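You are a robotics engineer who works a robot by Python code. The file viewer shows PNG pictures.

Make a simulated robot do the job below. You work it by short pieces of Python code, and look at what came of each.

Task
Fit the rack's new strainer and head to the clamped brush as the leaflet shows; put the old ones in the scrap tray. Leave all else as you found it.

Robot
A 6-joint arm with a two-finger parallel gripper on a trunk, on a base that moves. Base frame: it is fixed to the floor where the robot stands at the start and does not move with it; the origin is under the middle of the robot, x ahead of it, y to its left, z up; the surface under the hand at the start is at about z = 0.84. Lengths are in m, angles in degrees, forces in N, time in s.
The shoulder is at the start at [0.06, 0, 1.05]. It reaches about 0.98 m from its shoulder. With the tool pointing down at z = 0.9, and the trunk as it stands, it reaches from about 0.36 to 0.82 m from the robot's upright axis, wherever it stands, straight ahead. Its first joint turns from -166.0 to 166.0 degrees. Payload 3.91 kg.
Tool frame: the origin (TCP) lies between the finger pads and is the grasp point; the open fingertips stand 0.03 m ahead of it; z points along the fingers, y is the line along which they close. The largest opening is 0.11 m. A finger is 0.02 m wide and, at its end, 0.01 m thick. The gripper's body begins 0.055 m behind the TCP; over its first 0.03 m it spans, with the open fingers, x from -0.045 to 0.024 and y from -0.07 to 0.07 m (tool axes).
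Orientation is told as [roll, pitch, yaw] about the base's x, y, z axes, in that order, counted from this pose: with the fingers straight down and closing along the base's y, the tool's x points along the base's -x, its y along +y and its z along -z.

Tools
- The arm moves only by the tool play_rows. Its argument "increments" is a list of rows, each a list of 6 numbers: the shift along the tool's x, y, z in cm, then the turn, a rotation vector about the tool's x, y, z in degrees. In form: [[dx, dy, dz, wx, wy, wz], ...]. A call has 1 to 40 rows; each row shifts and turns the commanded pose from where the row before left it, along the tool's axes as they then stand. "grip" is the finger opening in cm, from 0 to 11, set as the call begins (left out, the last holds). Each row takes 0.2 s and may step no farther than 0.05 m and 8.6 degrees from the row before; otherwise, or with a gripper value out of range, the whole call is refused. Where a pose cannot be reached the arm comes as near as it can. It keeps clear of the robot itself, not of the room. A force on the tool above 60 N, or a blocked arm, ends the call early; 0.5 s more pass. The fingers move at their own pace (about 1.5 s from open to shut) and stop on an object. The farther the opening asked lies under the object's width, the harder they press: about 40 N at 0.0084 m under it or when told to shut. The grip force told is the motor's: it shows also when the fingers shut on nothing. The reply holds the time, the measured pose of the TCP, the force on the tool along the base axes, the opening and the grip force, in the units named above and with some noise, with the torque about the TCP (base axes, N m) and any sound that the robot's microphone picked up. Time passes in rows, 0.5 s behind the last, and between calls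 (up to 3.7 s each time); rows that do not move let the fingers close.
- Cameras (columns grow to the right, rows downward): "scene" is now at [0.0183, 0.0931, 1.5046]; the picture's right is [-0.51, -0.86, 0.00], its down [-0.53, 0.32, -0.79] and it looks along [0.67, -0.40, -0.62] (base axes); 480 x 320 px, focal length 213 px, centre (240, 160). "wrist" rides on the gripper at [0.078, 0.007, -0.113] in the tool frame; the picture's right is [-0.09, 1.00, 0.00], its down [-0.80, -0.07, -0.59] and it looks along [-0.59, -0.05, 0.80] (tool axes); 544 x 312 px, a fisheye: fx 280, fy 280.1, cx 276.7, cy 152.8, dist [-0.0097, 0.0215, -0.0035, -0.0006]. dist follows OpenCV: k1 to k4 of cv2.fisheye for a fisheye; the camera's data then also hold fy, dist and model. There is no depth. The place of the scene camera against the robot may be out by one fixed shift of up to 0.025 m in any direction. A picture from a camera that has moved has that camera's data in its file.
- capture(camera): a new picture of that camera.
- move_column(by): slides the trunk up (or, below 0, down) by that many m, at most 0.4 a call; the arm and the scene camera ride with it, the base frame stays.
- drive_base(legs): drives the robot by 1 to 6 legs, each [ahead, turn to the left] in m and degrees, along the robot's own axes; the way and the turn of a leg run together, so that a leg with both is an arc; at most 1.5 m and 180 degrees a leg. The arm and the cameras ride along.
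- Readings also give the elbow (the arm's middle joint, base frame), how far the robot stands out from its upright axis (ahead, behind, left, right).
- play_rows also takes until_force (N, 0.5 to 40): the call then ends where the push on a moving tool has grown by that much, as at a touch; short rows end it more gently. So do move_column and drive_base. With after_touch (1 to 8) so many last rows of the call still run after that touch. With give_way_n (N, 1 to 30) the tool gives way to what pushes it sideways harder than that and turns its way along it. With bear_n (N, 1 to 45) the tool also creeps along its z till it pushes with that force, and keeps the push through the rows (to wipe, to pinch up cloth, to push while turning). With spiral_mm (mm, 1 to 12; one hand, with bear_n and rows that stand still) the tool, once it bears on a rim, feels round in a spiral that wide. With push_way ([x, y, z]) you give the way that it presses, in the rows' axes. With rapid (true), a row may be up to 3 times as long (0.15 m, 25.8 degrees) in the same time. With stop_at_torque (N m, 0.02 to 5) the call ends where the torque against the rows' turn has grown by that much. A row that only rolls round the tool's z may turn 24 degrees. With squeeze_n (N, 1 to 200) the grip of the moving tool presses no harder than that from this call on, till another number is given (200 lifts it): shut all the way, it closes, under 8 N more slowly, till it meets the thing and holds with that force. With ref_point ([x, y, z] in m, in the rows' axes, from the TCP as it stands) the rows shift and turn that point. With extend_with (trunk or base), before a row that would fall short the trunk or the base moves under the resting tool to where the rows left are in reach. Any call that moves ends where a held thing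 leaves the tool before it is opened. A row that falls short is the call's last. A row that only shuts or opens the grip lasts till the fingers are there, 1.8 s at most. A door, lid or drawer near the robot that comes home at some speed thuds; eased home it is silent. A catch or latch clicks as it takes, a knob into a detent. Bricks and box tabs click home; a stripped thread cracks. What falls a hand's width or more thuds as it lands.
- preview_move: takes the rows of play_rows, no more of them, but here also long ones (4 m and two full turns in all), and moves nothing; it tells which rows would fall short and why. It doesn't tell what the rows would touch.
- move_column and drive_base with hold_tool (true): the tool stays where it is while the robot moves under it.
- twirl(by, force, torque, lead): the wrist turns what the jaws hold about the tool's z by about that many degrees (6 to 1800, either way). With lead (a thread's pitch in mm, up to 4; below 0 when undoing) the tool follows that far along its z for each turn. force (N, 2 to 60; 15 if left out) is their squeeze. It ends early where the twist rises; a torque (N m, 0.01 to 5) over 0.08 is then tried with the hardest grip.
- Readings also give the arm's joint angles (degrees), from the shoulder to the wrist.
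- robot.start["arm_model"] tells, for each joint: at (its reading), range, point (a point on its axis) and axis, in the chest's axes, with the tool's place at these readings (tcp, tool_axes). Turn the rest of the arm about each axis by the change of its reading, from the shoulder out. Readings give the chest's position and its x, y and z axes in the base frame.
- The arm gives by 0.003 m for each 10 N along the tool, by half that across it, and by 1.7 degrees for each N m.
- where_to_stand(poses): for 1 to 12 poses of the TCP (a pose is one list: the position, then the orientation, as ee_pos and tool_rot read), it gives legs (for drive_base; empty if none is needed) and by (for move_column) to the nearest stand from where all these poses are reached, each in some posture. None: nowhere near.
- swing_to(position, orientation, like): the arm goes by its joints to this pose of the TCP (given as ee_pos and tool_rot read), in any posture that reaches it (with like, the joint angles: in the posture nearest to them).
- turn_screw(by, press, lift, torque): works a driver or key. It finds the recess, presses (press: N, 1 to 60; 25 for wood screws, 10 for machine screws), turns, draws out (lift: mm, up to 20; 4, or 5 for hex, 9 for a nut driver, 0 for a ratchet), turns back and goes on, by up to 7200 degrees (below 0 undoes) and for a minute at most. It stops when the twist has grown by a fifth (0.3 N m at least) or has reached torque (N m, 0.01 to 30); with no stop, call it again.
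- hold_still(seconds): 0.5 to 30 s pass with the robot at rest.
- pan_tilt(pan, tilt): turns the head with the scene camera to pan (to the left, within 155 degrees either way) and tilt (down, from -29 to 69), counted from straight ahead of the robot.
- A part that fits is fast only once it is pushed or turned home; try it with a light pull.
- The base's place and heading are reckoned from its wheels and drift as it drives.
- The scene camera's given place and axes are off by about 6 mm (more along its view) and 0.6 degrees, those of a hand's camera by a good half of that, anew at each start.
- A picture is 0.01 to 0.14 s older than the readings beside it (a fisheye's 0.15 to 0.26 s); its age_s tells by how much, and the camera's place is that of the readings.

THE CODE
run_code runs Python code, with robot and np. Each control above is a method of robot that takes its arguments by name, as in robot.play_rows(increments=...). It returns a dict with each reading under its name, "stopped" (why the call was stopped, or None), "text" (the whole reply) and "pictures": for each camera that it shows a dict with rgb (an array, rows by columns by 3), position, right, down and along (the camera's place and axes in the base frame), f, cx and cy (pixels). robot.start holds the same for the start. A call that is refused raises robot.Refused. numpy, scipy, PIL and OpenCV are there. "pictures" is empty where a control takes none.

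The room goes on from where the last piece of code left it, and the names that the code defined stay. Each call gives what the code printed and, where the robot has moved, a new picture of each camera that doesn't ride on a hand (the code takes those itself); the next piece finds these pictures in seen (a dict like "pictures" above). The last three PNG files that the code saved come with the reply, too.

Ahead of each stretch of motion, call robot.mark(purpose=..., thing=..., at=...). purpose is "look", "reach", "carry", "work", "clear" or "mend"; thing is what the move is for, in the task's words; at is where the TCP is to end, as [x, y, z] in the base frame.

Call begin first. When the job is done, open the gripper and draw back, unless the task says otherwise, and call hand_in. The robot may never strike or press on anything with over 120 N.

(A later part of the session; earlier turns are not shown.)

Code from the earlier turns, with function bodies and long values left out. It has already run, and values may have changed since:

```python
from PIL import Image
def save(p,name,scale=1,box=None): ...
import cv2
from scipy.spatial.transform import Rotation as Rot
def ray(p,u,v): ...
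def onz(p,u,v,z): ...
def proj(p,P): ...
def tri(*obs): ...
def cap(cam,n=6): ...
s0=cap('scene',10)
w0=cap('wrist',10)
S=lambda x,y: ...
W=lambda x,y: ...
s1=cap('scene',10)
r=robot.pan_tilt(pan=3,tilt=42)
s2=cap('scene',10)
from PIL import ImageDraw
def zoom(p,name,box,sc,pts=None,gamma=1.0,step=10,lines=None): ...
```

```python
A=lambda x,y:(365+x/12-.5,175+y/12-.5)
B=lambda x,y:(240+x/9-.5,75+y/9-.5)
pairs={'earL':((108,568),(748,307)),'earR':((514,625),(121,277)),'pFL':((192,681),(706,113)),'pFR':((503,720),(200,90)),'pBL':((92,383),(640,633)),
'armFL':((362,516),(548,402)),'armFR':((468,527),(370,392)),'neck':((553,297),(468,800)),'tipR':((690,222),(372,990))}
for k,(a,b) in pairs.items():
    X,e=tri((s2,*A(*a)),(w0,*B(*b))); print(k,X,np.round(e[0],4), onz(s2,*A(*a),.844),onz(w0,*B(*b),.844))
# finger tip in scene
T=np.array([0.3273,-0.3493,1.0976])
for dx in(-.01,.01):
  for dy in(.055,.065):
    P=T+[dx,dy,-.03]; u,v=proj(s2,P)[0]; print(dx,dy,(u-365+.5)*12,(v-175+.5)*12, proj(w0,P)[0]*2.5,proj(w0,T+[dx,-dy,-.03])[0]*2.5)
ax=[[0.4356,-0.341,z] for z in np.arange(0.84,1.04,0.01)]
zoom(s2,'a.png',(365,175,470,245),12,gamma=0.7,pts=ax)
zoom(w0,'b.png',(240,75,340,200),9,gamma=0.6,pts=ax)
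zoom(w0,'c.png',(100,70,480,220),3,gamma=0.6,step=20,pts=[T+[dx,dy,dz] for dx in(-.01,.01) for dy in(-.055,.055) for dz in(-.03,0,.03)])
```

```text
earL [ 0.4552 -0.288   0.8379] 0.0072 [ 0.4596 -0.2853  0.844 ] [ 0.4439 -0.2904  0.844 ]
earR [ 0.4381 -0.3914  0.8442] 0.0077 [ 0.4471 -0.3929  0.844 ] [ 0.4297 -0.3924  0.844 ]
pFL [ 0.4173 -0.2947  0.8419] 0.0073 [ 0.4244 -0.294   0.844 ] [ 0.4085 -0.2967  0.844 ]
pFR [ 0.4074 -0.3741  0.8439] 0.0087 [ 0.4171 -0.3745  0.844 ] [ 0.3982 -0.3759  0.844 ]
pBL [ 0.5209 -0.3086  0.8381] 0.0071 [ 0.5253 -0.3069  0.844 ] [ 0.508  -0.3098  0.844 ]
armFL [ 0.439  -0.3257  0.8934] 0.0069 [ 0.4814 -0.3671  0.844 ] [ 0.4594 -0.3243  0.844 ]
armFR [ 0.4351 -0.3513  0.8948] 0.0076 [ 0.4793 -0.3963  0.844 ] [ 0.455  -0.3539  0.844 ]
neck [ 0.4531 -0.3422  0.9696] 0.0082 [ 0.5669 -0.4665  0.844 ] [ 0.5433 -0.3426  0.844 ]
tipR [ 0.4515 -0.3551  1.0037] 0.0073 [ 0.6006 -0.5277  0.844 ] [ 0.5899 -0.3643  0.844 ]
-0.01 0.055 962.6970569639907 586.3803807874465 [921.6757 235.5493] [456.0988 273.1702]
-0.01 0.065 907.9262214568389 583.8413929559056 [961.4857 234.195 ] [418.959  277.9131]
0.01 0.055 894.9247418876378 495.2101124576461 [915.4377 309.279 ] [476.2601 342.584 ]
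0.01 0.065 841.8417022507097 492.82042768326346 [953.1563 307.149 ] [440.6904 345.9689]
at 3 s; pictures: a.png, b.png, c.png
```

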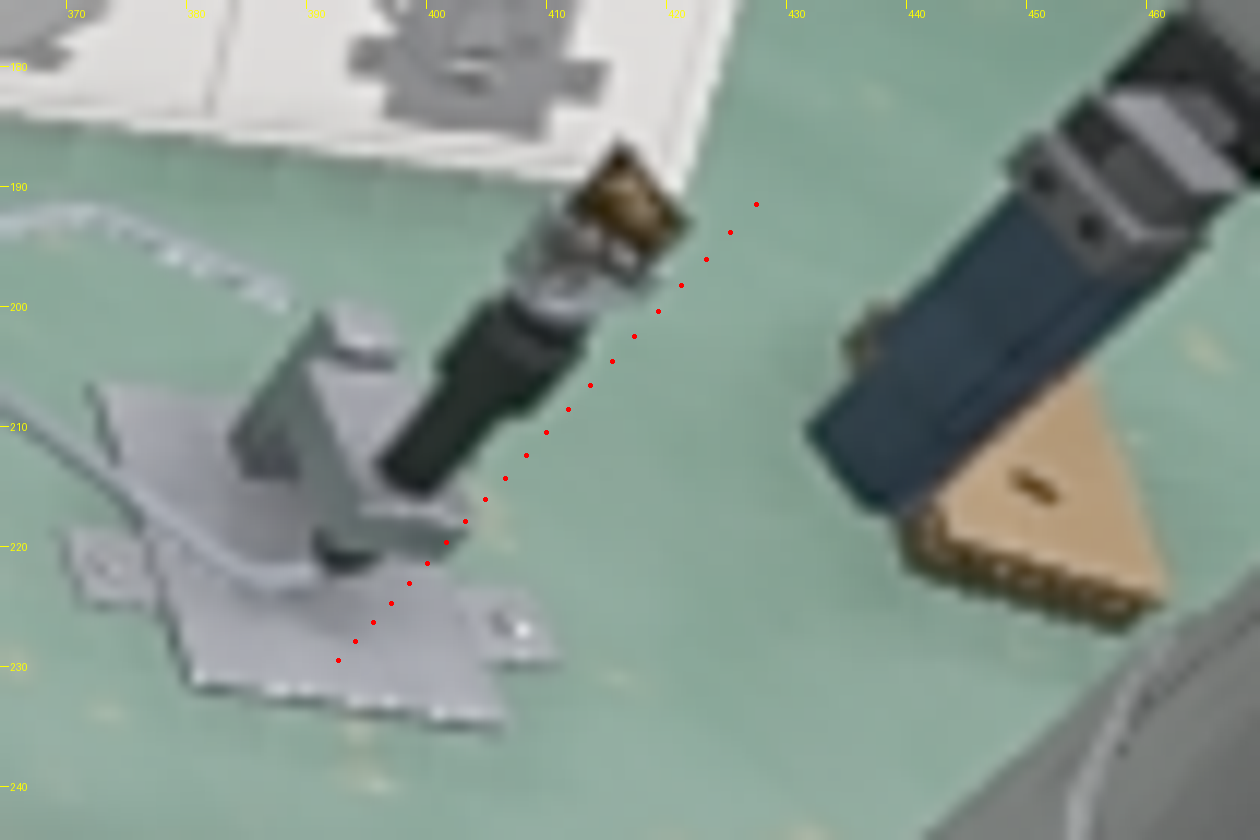

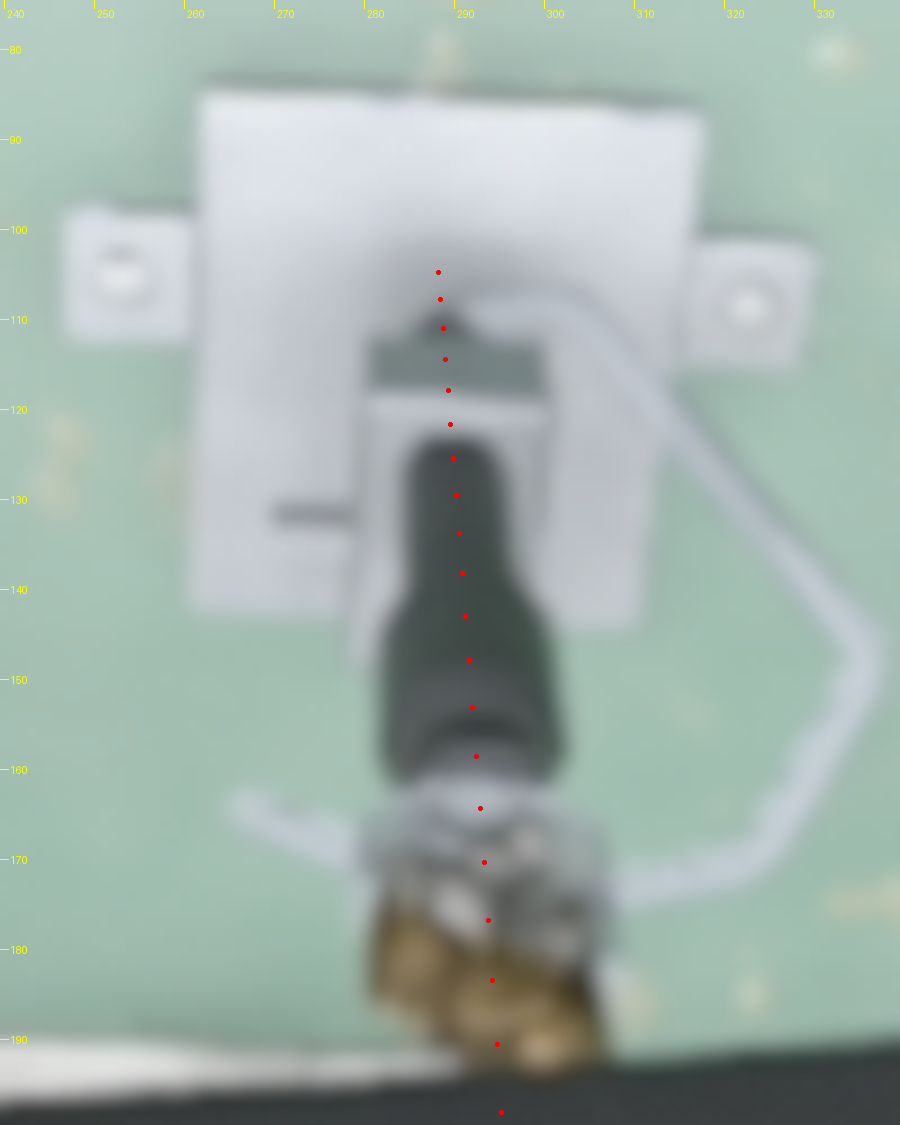

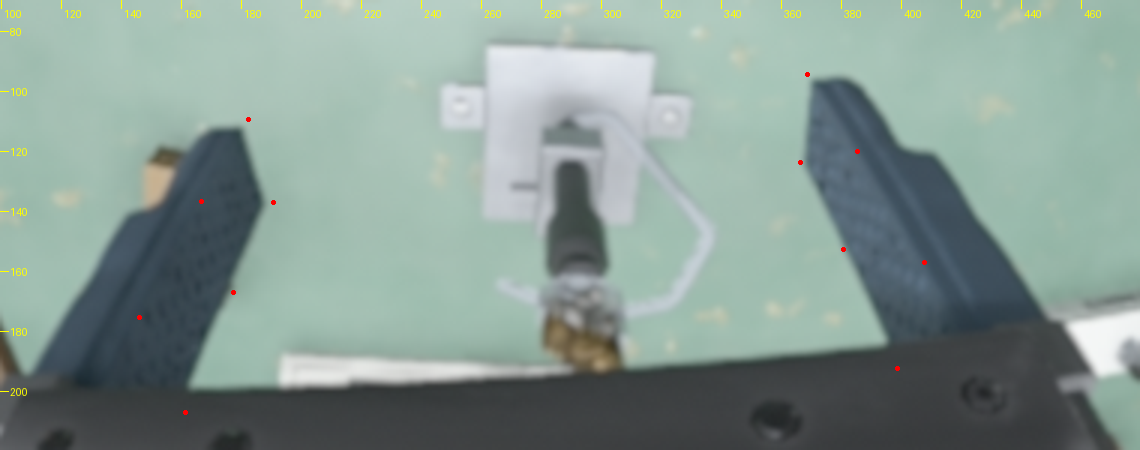

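```python
from scipy.optimize import least_squares
P3=[onz(w0,*B(*pairs[k][1]),.844) for k in('earL','earR','pFL','pFR','pBL')]+[T+[.01,.065,-.03],T+[-.01,.065,-.03]]
UV=[A(*pairs[k][0]) for k in('earL','earR','pFL','pFR','pBL')]+[A(805,432),A(880,517)]
def sh(p,d):
    q=dict(p); q['position']=p['position']+d; return q
f=lambda d:np.r_[(proj(sh(s2,d),P3)-UV).ravel(),d/0.03]
sol=least_squares(f,np.zeros(3)); dS=sol.x; print(dS,sol.fun)
s2c=sh(s2,dS)
def onplane(p,u,v,P0,n):
    o,d=ray(p,u,v); n=np.array(n,float); return o+d*((np.array(P0)-o)@n)/(d@n)
n=[np.cos(np.radians(-7.6)),np.sin(np.radians(-7.6)),0]
for k,a in {'tipL':(620,140),'tipR':(692,222),'ferBL':(503,270),'ferTL':(545,205),'ferBR':(635,305),'ferTR':(665,270),'nosetop':(545,308),'nosebot':(490,385),'barrelbot':(410,470)}.items():
    print(k,onplane(s2c,*A(*a),[.4368,-.3414,0],n))
C=lambda x,y:(240+x/10-.5,125+y/10-.5)
for k,a,z in [('trayFL',(182,345),.84),('trayFR',(505,397),.84),('rimFL',(180,280),.875),('rimFR',(522,338),.875),('rimBL',(228,143),.875),('rimBR',(545,185),.875),('str',(197,522),.856),('head',(322,522),.856)]:
    print(k,onz(s2c,*C(*a),z))
R0=np.diag([-1.,1,-1])
def Rof(rpy): return Rot.from_euler('xyz',rpy,degrees=True).as_matrix()@R0
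last=robot.start
def show(r):
    global last; last=r
    keys=('t','ee_pos','tool_rot','wrist_force','torque','gripper_width','grip_force','stopped')
    print({k:r.get(k) for k in keys})
    skip=keys+('text','pictures','joint angles','elbow','trunk travel left (down, up)','robot x, y, heading','stands out','chest position','chest axes','head pan, tilt')
    ex={k:v for k,v in r.items() if k not in skip}
    print('   J',r.get('joint angles'),'chest',r.get('chest position'),ex if ex else '')
    return r
def rows_from(poses,start=None):
    p,R=start if start else (np.array(last['ee_pos']),Rof(last['tool_rot']))
    out=[]
    for q,Q in poses:
        out.append([float(x) for x in np.r_[100*R.T@(q-p),Rot.from_matrix(R.T@Q).as_rotvec(degrees=True)]]); p,R=q,Q
    return out
def path(wps,rpy,v=0.035,w=7.5,start=None,blend=0.03,nmin=2):
    p0,Ra=start if start else (np.array(last['ee_pos']),Rof(last['tool_rot']))
    P=[p0]+[np.array(x,float) for x in wps]
    pts=[P[0]]
    for i in range(1,len(P)-1):
        a,b=P[i-1]-P[i],P[i+1]-P[i]
        a=a*min(.5,blend/np.linalg.norm(a)); b=b*min(.5,blend/np.linalg.norm(b))
        pts+=[P[i]+(1-t)**2*a+t*t*b for t in np.linspace(0,1,12)]
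    pts=np.array(pts+[P[-1]]); s=np.r_[0,np.cumsum(np.linalg.norm(np.diff(pts,axis=0),axis=1)+1e-12)]
    rv=Rot.from_matrix(Rof(rpy)@Ra.T).as_rotvec(); ang=np.degrees(np.linalg.norm(rv))
    for N in range(nmin,41):
        k=np.arange(N); wt=np.minimum(1,np.minimum(k+1,N-k)/2.5); wt/=wt.sum()
        if wt.max()*s[-1]<=v and wt.max()*ang<=w: break
    t=np.cumsum(wt)
    return rows_from([(np.array([np.interp(x*s[-1],s,pts[:,j]) for j in range(3)]),Rot.from_rotvec(rv*x).as_matrix()@Ra) for x in t],(p0,Ra))
def go(wps,yaw,v=0.035,w=7.5,blend=0.03,still=0,**kw):
    rpy=[0,0,yaw] if np.isscalar(yaw) else yaw
    return show(robot.play_rows(increments=path(wps,rpy,v,w,blend=blend)+[[0]*6]*still,**kw))
WP=[]
def wcap(n=6):
    p=cap('wrist',n); p['tcp']=np.array(last['ee_pos']); p['R']=Rof(last['tool_rot']); p['gw']=last['gripper_width']; WP.append(p); return p
w0['tcp']=T; w0['R']=R0; w0['gw']=.11; WP.append(w0)
print(robot.where_to_stand(poses=[[0.78,0.03,0.90,0,0,80],[0.436,-0.341,1.08,0,0,82],[0.63,0.11,0.89,0,0,0]])['text'])
```

```text
[-0.0042 -0.0149 -0.0172] [ 0.5593  0.0896  0.0677  0.5991  0.0704  0.3729  0.879   1.3214  0.0483
  0.0158 -0.1613 -1.0394 -0.9146 -0.6037 -0.1391 -0.4953 -0.574 ]
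tipL [ 0.4392 -0.3235  1.0342]
tipR [ 0.4356 -0.3504  1.011 ]
ferBL [ 0.4394 -0.3219  0.9862]
ferTL [ 0.4397 -0.3195  1.0101]
ferBR [ 0.4351 -0.3538  0.9803]
ferTR [ 0.4352 -0.3535  0.9937]
nosetop [ 0.4374 -0.3366  0.9749]
nosebot [ 0.4371 -0.339   0.9439]
barrelbot [ 0.4373 -0.3377  0.9062]
trayFL [0.7474 0.0997 0.84  ]
trayFR [ 0.7206 -0.0421  0.84  ]
rimFL [0.7513 0.1025 0.875 ]
rimFR [ 0.7204 -0.0439  0.875 ]
rimBL [0.8548 0.0788 0.875 ]
rimBR [ 0.8297 -0.0682  0.875 ]
str [0.6221 0.0955 0.856 ]
head [0.6248 0.0451 0.856 ]
legs: [[0.075, 0.0]]
by: 0.0
at 3 s; pictures: scene
```

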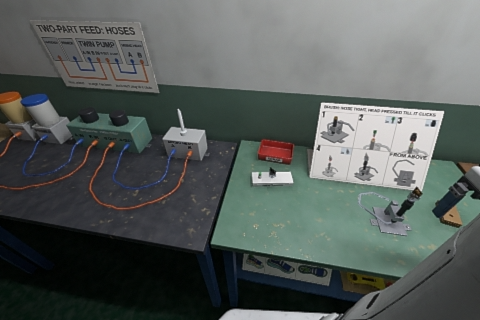

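```python
robot.mark(purpose='reach',thing='old head',at=[0.437,-0.341,1.012])
go([[0.392,-0.345,1.093]],40,grip=6)
w1=wcap()
go([[0.437,-0.3415,1.08]],82.4,grip=3.5)
w2=wcap()
ax=[[0.4368,-0.3414,z] for z in np.arange(0.84,1.04,0.01)]
zoom(w1,'a.png',(140,20,420,220),4,gamma=0.7,pts=ax,step=20)
zoom(w2,'b.png',(140,0,420,200),4,gamma=0.7,pts=ax,step=20)
save(w2,'c.png',2)
```

```text
{'t': 4.6, 'ee_pos': [0.3907, -0.3432, 1.0924], 'tool_rot': [0.0, 0.1, 40.0], 'wrist_force': [0.1, -0.8, -0.1], 'torque': [0.03, 0.01, 0.01], 'gripper_width': 0.0598, 'grip_force': 0.0, 'stopped': None}
   J [46.1, 13.4, 0.0, 103.3, 0.0, 63.3, -86.1] chest [-0.0004, -0.0007, 1.051] {"joints allow a turn about the tool's z of": [250.0, -80.0]}
{'t': 6.6, 'ee_pos': [0.4364, -0.3442, 1.0806], 'tool_rot': [0.1, -0.2, 82.7], 'wrist_force': [-0.6, 0.3, 0.4], 'torque': [0.06, 0.02, -0.02], 'gripper_width': 0.0351, 'grip_force': 0.0, 'stopped': None}
   J [42.4, 18.4, 0.0, 98.1, 0.1, 63.6, -125.1] chest [-0.0003, -0.0007, 1.051] {"joints allow a turn about the tool's z of": [290.0, -40.0]}
at 7 s; pictures: scene, a.png, b.png, c.png
```

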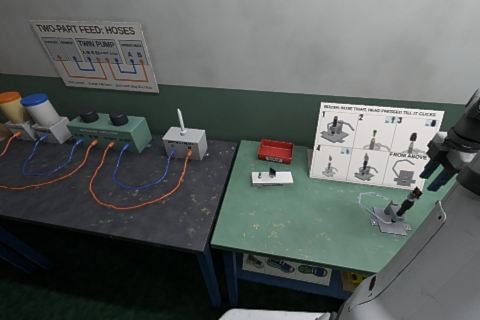

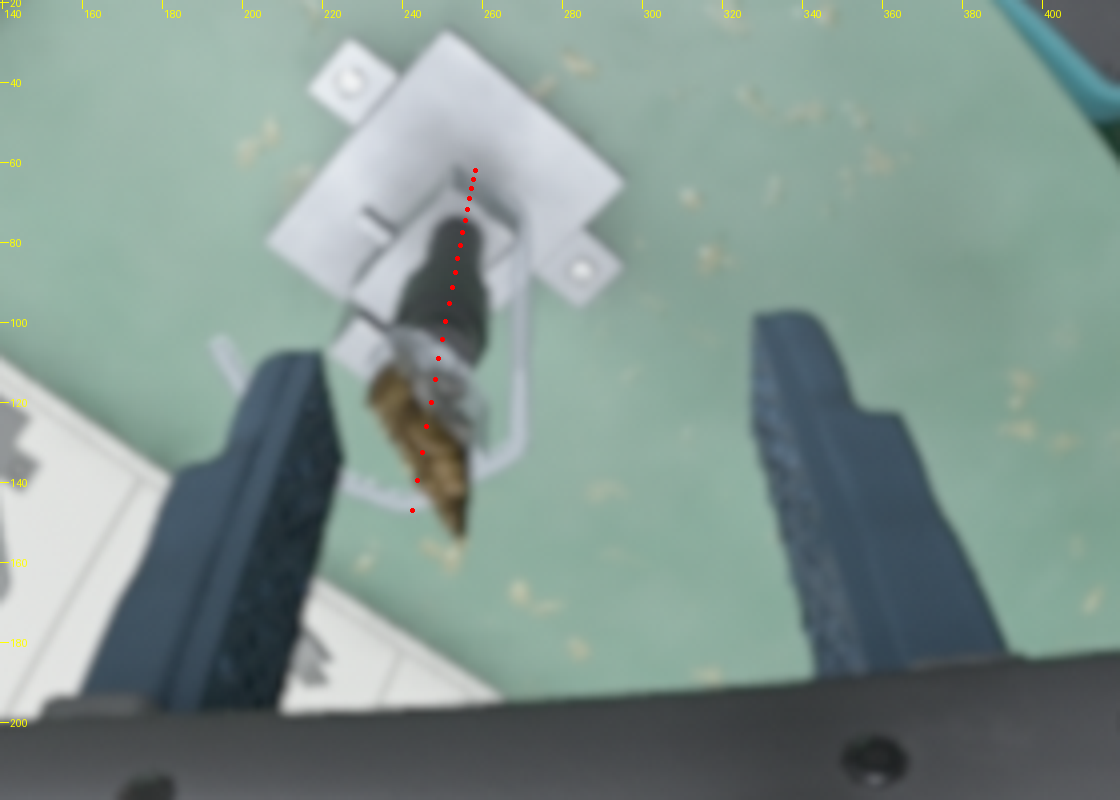

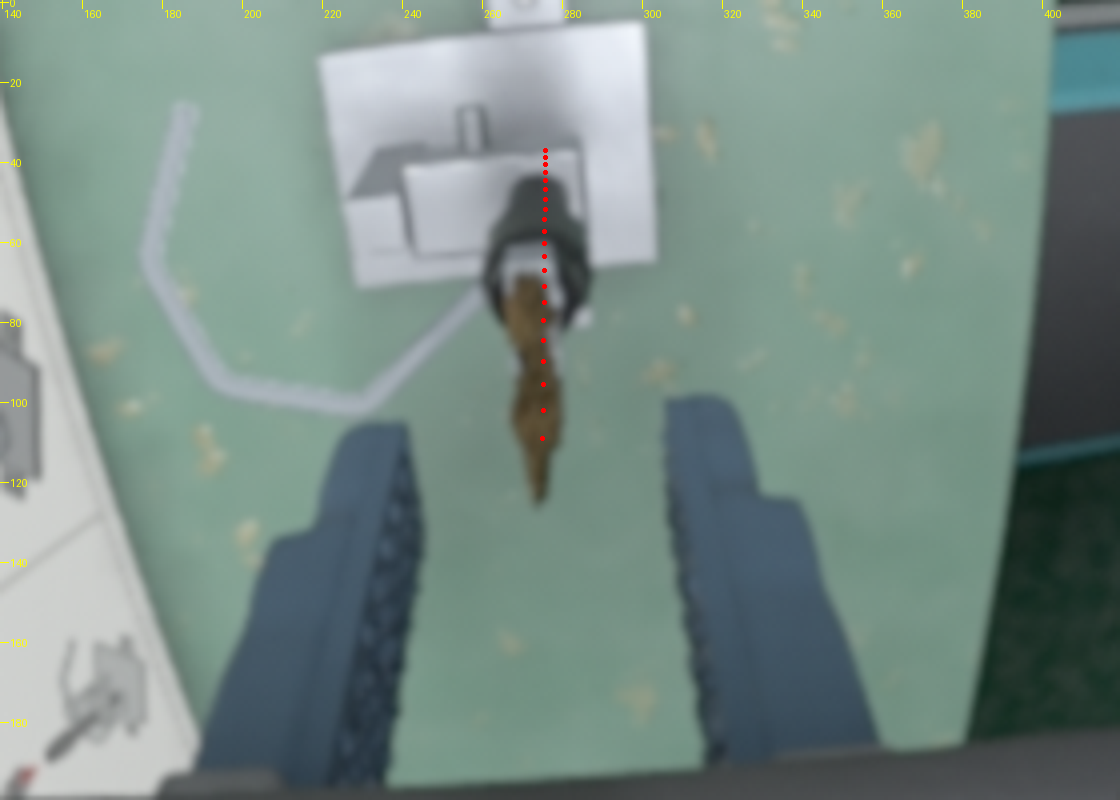

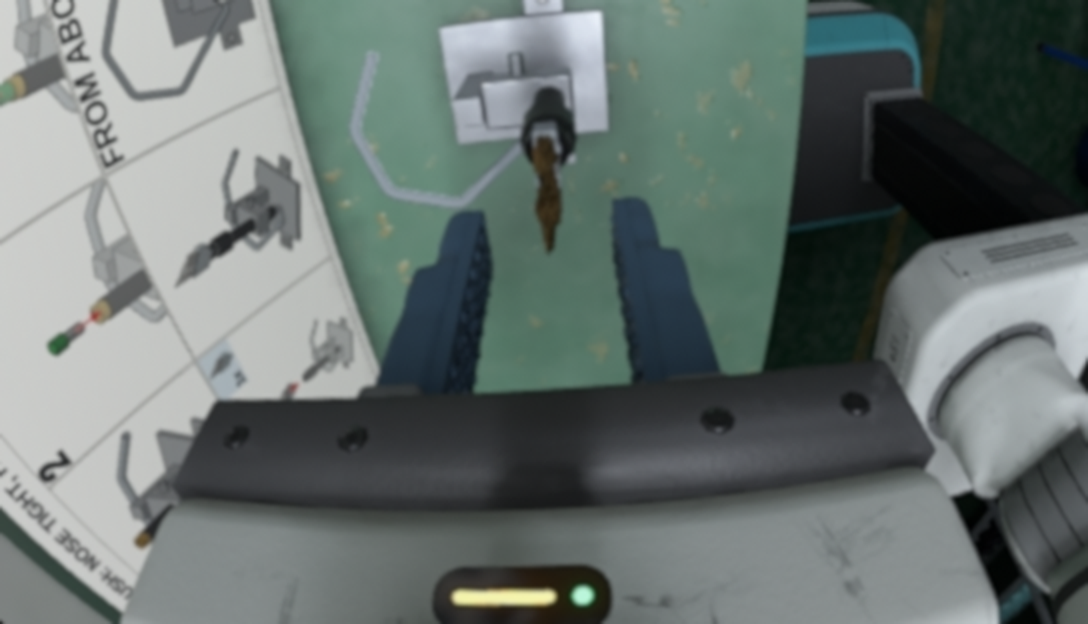

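```python
r=robot.capture(camera='wrist'); print({k:v for k,v in r.items() if k!='pictures'})
for p in WP:
    print(p['R'].T@(p['position']-p['tcp']), p['R'].T@p['right'],p['R'].T@p['along'])
def rect(p,O,U,V,nu,nv,gamma=1):
    g=np.array(O)+np.arange(nu)[None,:,None]*np.array(U)+np.arange(nv)[:,None,None]*np.array(V)
    uv=proj(p,g.reshape(-1,3)).reshape(nv,nu,2).astype('float32')
    a=cv2.remap(p['rgb'].astype('float32'),uv[...,0],uv[...,1],cv2.INTER_CUBIC)
    return (255*(np.clip(a,0,255)/255)**gamma).astype('uint8')
BL=np.array([0.648,-0.105,0.84]);BR=np.array([0.591,-0.53,0.84])
TL,e=tri((sh(s0,dS),*S(333,195)),(sh(s1,dS),310+355/7,170+182/7)); print(TL,e)
U=(BR-BL)/np.linalg.norm(BR-BL); nn=np.array([-U[1],U[0],0]); up=np.sin(np.radians(25))*nn+np.cos(np.radians(25))*np.array([0,0,1])
Image.fromarray(rect(w2,BL+up*.31,U*.0004,-up*.0004,1150,820)).save('a.png')
Image.fromarray(rect(w1,BL+up*.31,U*.0004,-up*.0004,1150,820)).save('b.png')
Image.fromarray(np.hstack([rect(p,[0.66,-0.1,0.84],[0,-.001,0],[-.001,0,0],520,420) for p in WP])).save('c.png')
```

```text
{'stopped': None, 'text': 'taken', 'taken': ''}
[ 0.0785  0.0075 -0.1137] [-0.0886  0.996  -0.0009] [-0.5918 -0.0518  0.8044]
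[ 0.0791  0.0072 -0.1142] [-0.0884  0.9961  0.0002] [-0.5932 -0.0529  0.8033]
[ 0.0778  0.0082 -0.1147] [-0.0887  0.996   0.0016] [-0.5914 -0.0539  0.8046]
[ 0.8058 -0.1366  1.0942] [0.0036864247344951997, 0.003686424734495412]
at 7 s; pictures: a.png, b.png, c.png
```

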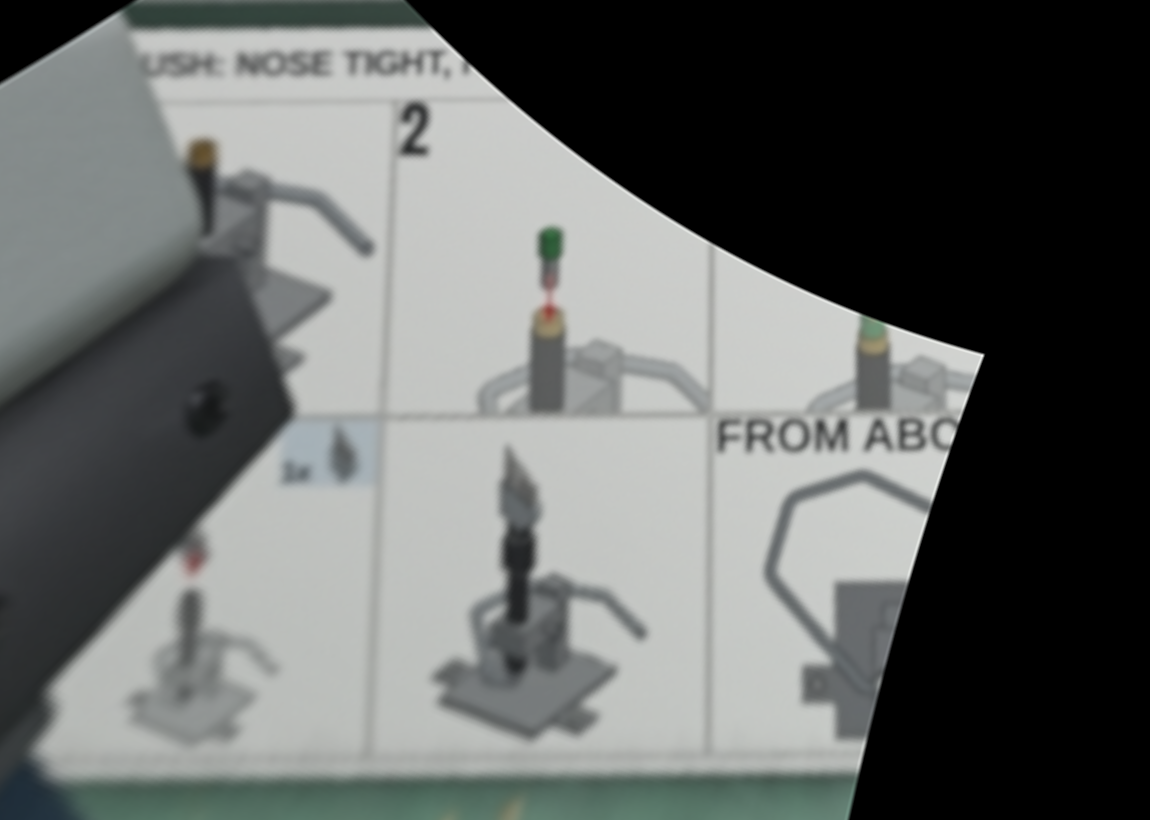

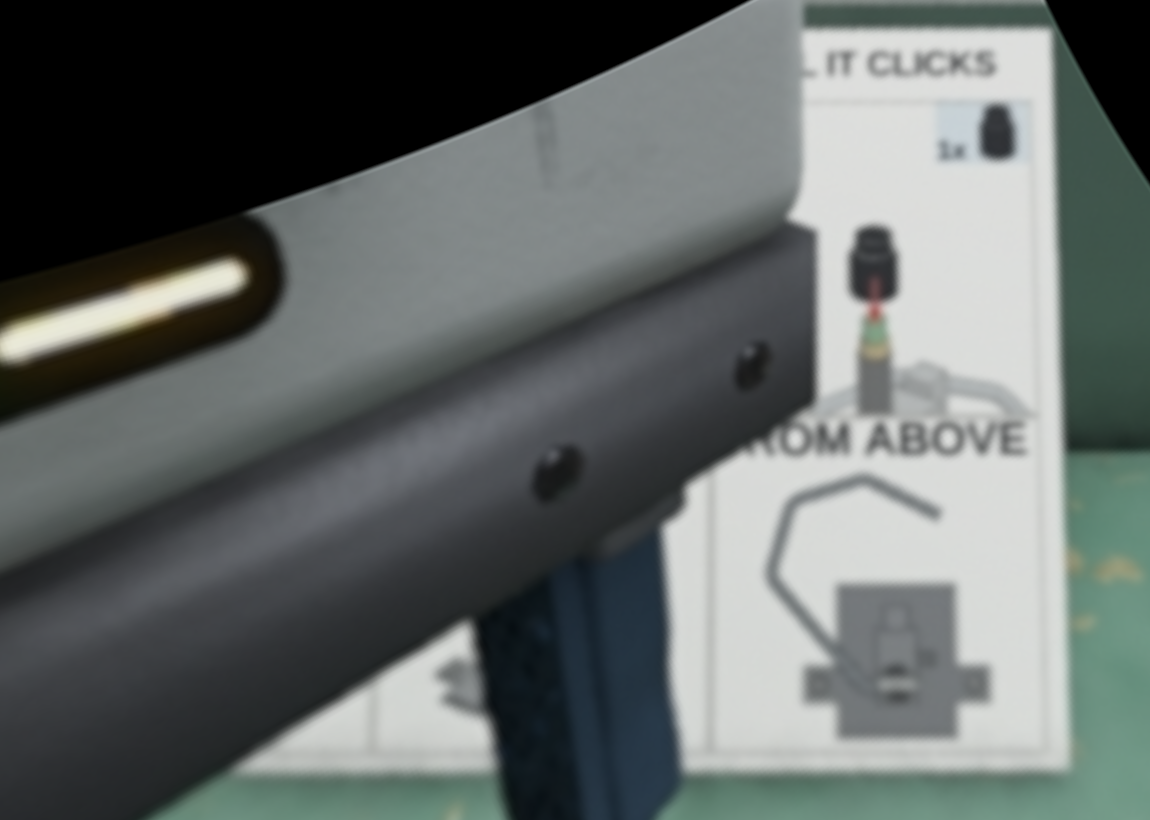

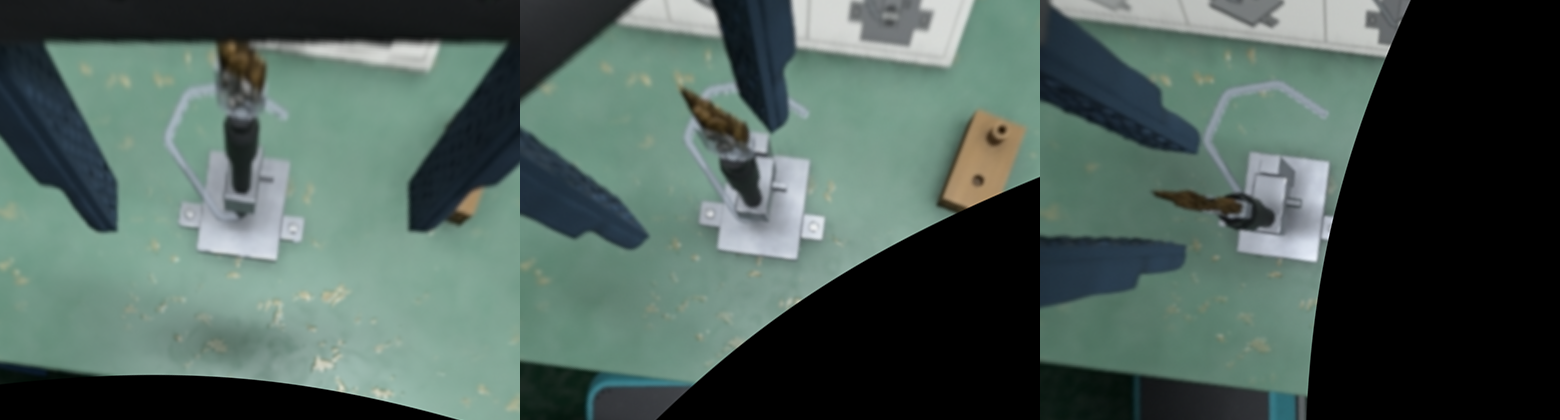

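```python
def camR(p):
    M=np.stack([p['right'],p['down'],p['along']],1); u,_,vt=np.linalg.svd(M); return u@vt
cT=R0.T@(w0['position']-T); cR=R0.T@camR(w0)
def toolpose(p):
    R=camR(p)@cR.T; return p['position']-R@cT,R
def rpyof(R): return Rot.from_matrix(R@R0.T).as_euler('xyz',degrees=True)
def cur(): return toolpose(robot.capture(camera='wrist')['pictures']['wrist'])
for p in WP:
    p['tcp'],p['R']=toolpose(p); print(p['tcp'],rpyof(p['R']))
def wcap(n=6):
    robot.capture(camera='wrist')
    p=cap('wrist',n); p['tcp'],p['R']=toolpose(p); p['gw']=last['gripper_width']; WP.append(p); print('pic',len(WP)-1,p['tcp'],rpyof(p['R'])); return p
zoom(w1,'a.png',(40,0,160,90),9,gamma=0.8)
print(robot.preview_move(increments=[[0,0,0,0,0,0]])['text'])
ims=[rect(p,[0.60,-0.15,0.84],[0,-.0007,0],[-.0007,0,0],560,480) for p in WP]
Image.fromarray(np.hstack(ims)).save('c.png')
zoom(w1,'b.png',(100,110,170,170),12,gamma=1)
```

```text
[ 0.3273 -0.3493  1.0976] [0. 0. 0.]
[ 0.3907 -0.3438  1.093 ] [-0.0794 -0.0027 40.0122]
[ 0.4361 -0.3435  1.0815] [-0.0472 -0.1692 82.6977]
every row is in reach
at 7 s; pictures: scene, a.png, c.png, b.png
```

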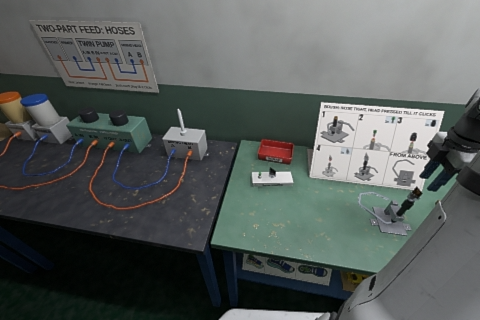

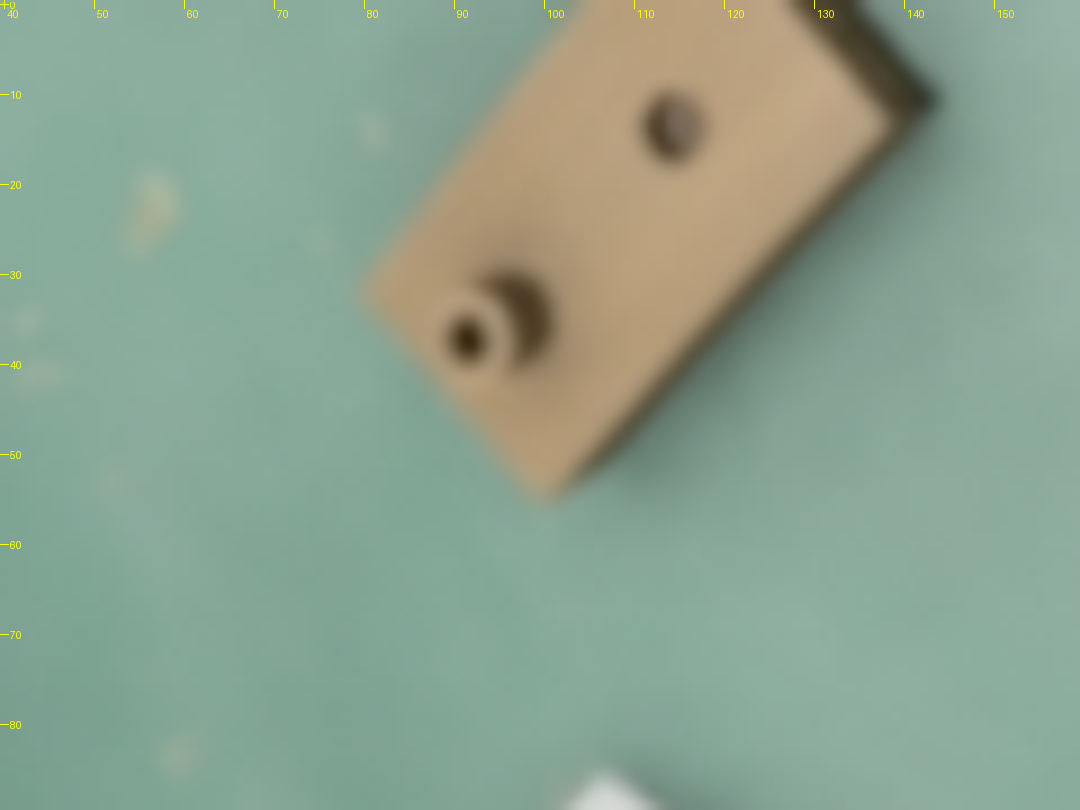

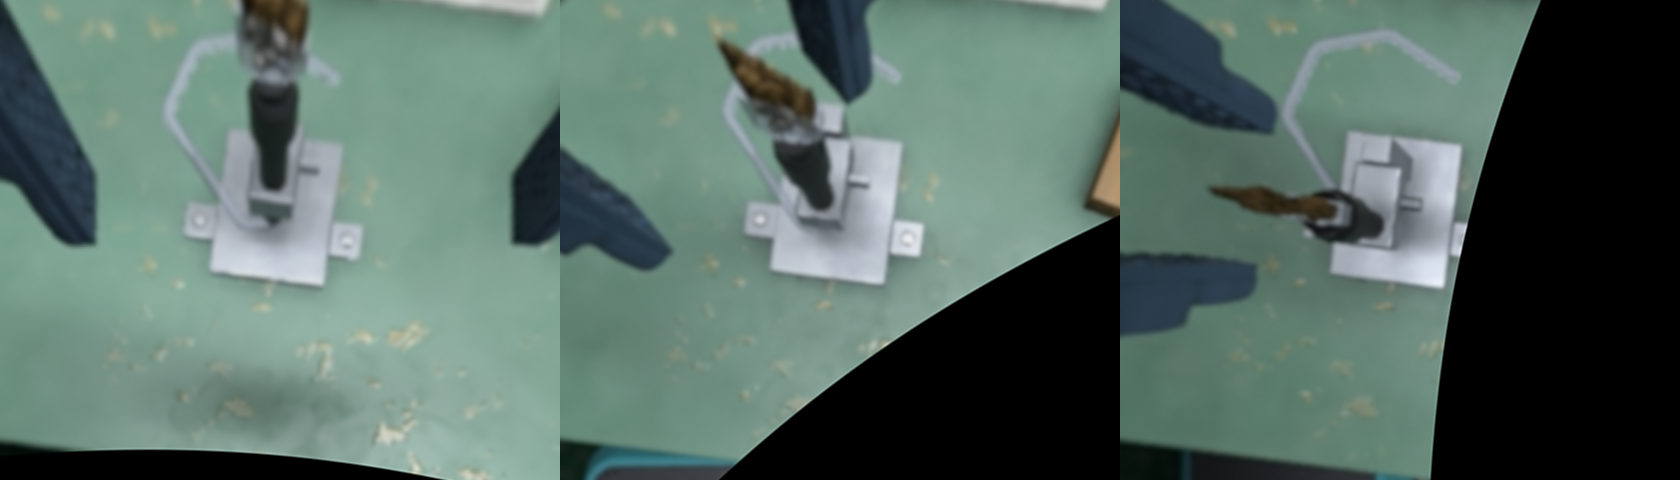

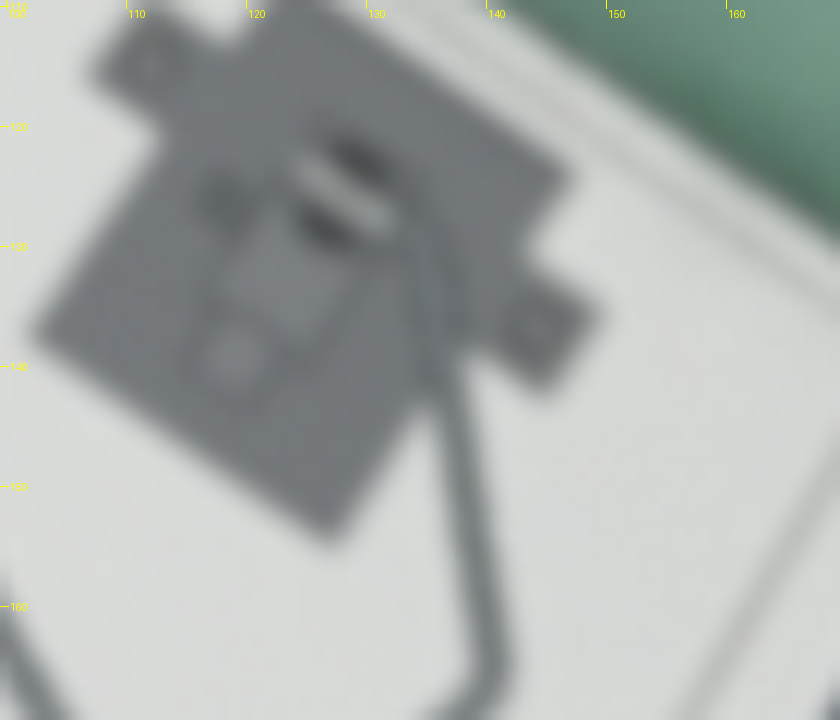

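```python
from scipy import ndimage as ndi
cal=np.zeros(7); cal[6]=0.84
def fix(p,c=None):
    c=cal if c is None else c
    q=dict(p); q['position']=p['tcp']+p['R']@(cT+c[:3]); M=p['R']@Rot.from_rotvec(c[3:6]).as_matrix()@cR
    q['right'],q['down'],q['along']=M.T; return q
def chips(p):
    if 'chips' in p: return p['chips']
    a=p['rgb']; s=a.sum(2)+1
    green=((a[...,1]-a[...,0])/s>0.035)&((a[...,1]-a[...,2])/s>0.025)&(s>220)
    f=a[...,0]; bg=ndi.median_filter(f,21); d=ndi.gaussian_filter((f-bg)/(bg+1),0.6)
    lab,n=ndi.label(d>0.05); out=[]
    for i,sl in enumerate(ndi.find_objects(lab)):
        y0,y1,x0,x1=sl[0].start-5,sl[0].stop+5,sl[1].start-5,sl[1].stop+5
        if y0<0 or x0<0 or y1>a.shape[0] or x1>a.shape[1]: continue
        m=lab[y0:y1,x0:x1]==i+1; dd=d[y0:y1,x0:x1]
        if m.sum()<6 or m.sum()>400 or dd[m].max()<0.1: continue
        ring=ndi.binary_dilation(m,iterations=4)&~ndi.binary_dilation(m,iterations=2)
        if green[y0:y1,x0:x1][ring].mean()<0.92: continue
        c=a[y0:y1,x0:x1][m].mean(0)
        if c[1]-c[2]<15: continue
        w=np.clip(dd-0.3*dd[m].max(),0,None)*ndi.binary_dilation(m); cy,cx=ndi.center_of_mass(w); out.append((cx+x0,cy+y0))
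    p['chips']=np.array(out).reshape(-1,2); return p['chips']
def onz_many(p,uv,z):
    K=np.array([[p['f'],0,p['cx']],[0,p['fy'],p['cy']],[0,0,1.]])
    xy=cv2.fisheye.undistortPoints(np.array(uv,float).reshape(-1,1,2),K,np.array(p['dist'],float))[:,0]
    d=xy[:,:1]*p['right']+xy[:,1:]*p['down']+p['along']; return p['position']+d*((z-p['position'][2])/d[:,2:])
def calibrate(rad=0.005):
    global cal
    from scipy.cluster.hierarchy import fclusterdata
    idx=[];uv=[];P=[]
    for i,p in enumerate(WP):
        c=chips(p)
        if len(c): idx+=[i]*len(c); uv+=list(c); P+=list(onz_many(fix(p),c,cal[6]))
    idx=np.array(idx);uv=np.array(uv);P=np.array(P)
    lab=fclusterdata(P[:,:2],rad,'distance',method='average')
    keep=np.array([(lab==l).sum()>1 and len(set(idx[lab==l]))==(lab==l).sum() for l in lab])
    idx,uv,lab=idx[keep],uv[keep],np.unique(lab[keep],return_inverse=True)[1]
    def res(c):
        Q=np.zeros((len(idx),3)); F={i:fix(WP[i],c) for i in set(idx)}; w=np.zeros(len(idx))
        for i in F: Q[idx==i]=onz_many(F[i],uv[idx==i],c[6]); w[idx==i]=1/np.sum((Q[idx==i]-F[i]['position'])**2,1)
        M=np.stack([np.bincount(lab,Q[:,j]*w)/np.bincount(lab,w) for j in range(3)],1)[lab]
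        e=np.zeros((len(idx),2))
        for i in F: e[idx==i]=proj(F[i],M[idx==i])-uv[idx==i]
        return np.r_[e.ravel()/0.2,c[:3]/0.003,c[3:6]/0.006,(c[6]-.84)/0.005]
    s=least_squares(res,cal,loss='soft_l1',x_scale=0.001); cal=s.x
    print('n',len(idx),'cal mm/mrad',cal*1000,'sd',np.sqrt(np.diag(np.linalg.inv(s.jac.T@s.jac)))*1000,'med px',np.median(np.abs(s.fun[:-7]))*.2)
calibrate()
Z1=lambda x,y:(140+x/4-.5,20+y/4-.5); Z2=lambda x,y:(140+x/4-.5,y/4-.5)
f0,f1,f2=map(fix,WP)
eL=tri((f0,*B(748,307)),(f1,*Z1(581,270)));eR=tri((f0,*B(121,277)),(f1,*Z1(350,82))); print(eL,eR,(eL[0]+eR[0])/2)
print('tip',tri((f1,*Z1(463,543)),(f2,*Z2(539,508))))
print('pFL',tri((f0,*B(706,113)),(f1,*Z1(627,183)),(f2,*Z2(657,261))))
print('pFR',tri((f0,*B(200,90)),(f1,*Z1(446,28)),(f2,*Z2(646,19))))
zoom(f1,'a.png',(215,60,285,160),10,gamma=.6); zoom(f2,'b.png',(240,30,310,130),10,gamma=.6)
```

```text
n 54 cal mm/mrad [  4.6738   6.3032   0.3227   9.9179 -11.6002  20.449  841.0602] sd [1.1445 1.4747 2.6828 2.6416 1.6526 5.7541 3.0164] med px 0.12755045847879387
(array([ 0.4462, -0.2913,  0.8424]), [0.00014197922377988593, 0.00014197922377976406]) (array([ 0.4313, -0.3942,  0.8406]), [0.0002966263843275656, 0.0002966263843275966]) [ 0.4388 -0.3427  0.8415]
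tip (array([ 0.4379, -0.3283,  1.0352]), [0.00017040845702855943, 0.00017040845702853891])
pFL (array([ 0.4092, -0.2977,  0.8449]), [0.0003217815569051564, 0.000678933411731934, 0.000709928278822277])
pFR (array([ 0.3967, -0.3769,  0.8466]), [0.0006904295095655339, 0.000778987580560764, 0.0011380920452629957])
at 7 s; pictures: a.png, b.png
```

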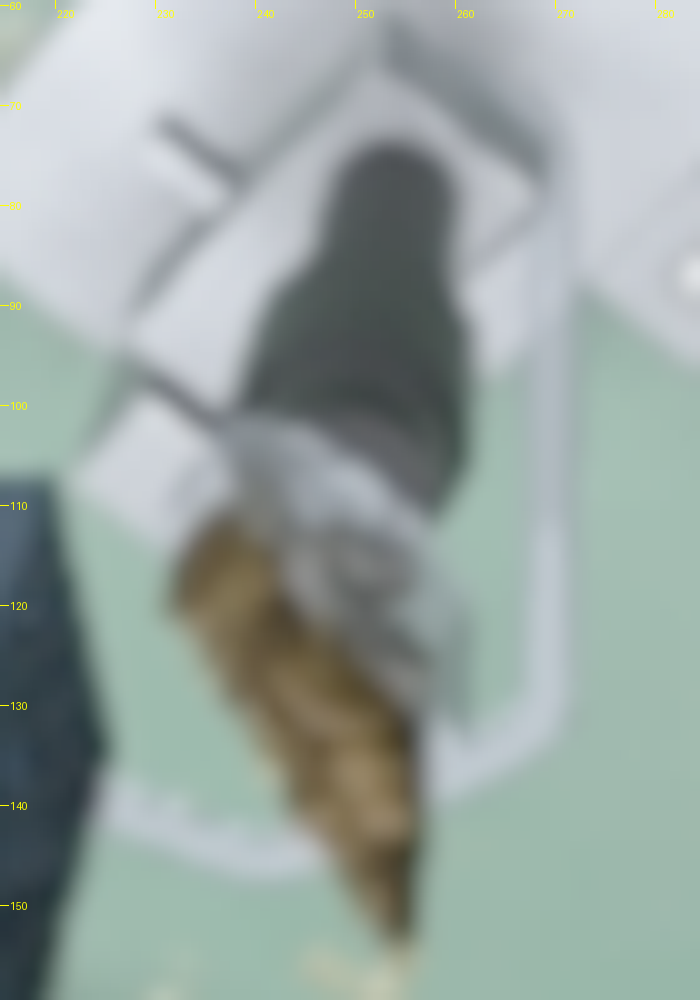

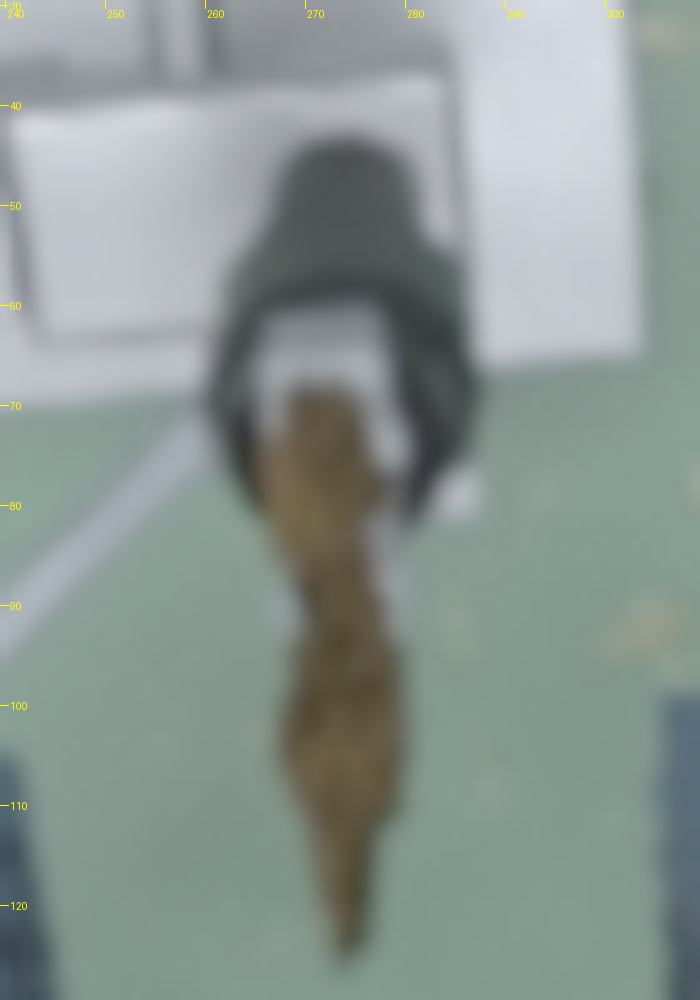

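```python
zoom(w2,'a.png',(215,90,335,150),10,gamma=.6); zoom(w0,'b.png',(150,95,210,155),10,gamma=.6); zoom(w0,'c.png',(350,85,410,145),10,gamma=.6)
```

```text
at 7 s; pictures: a.png, b.png, c.png
```

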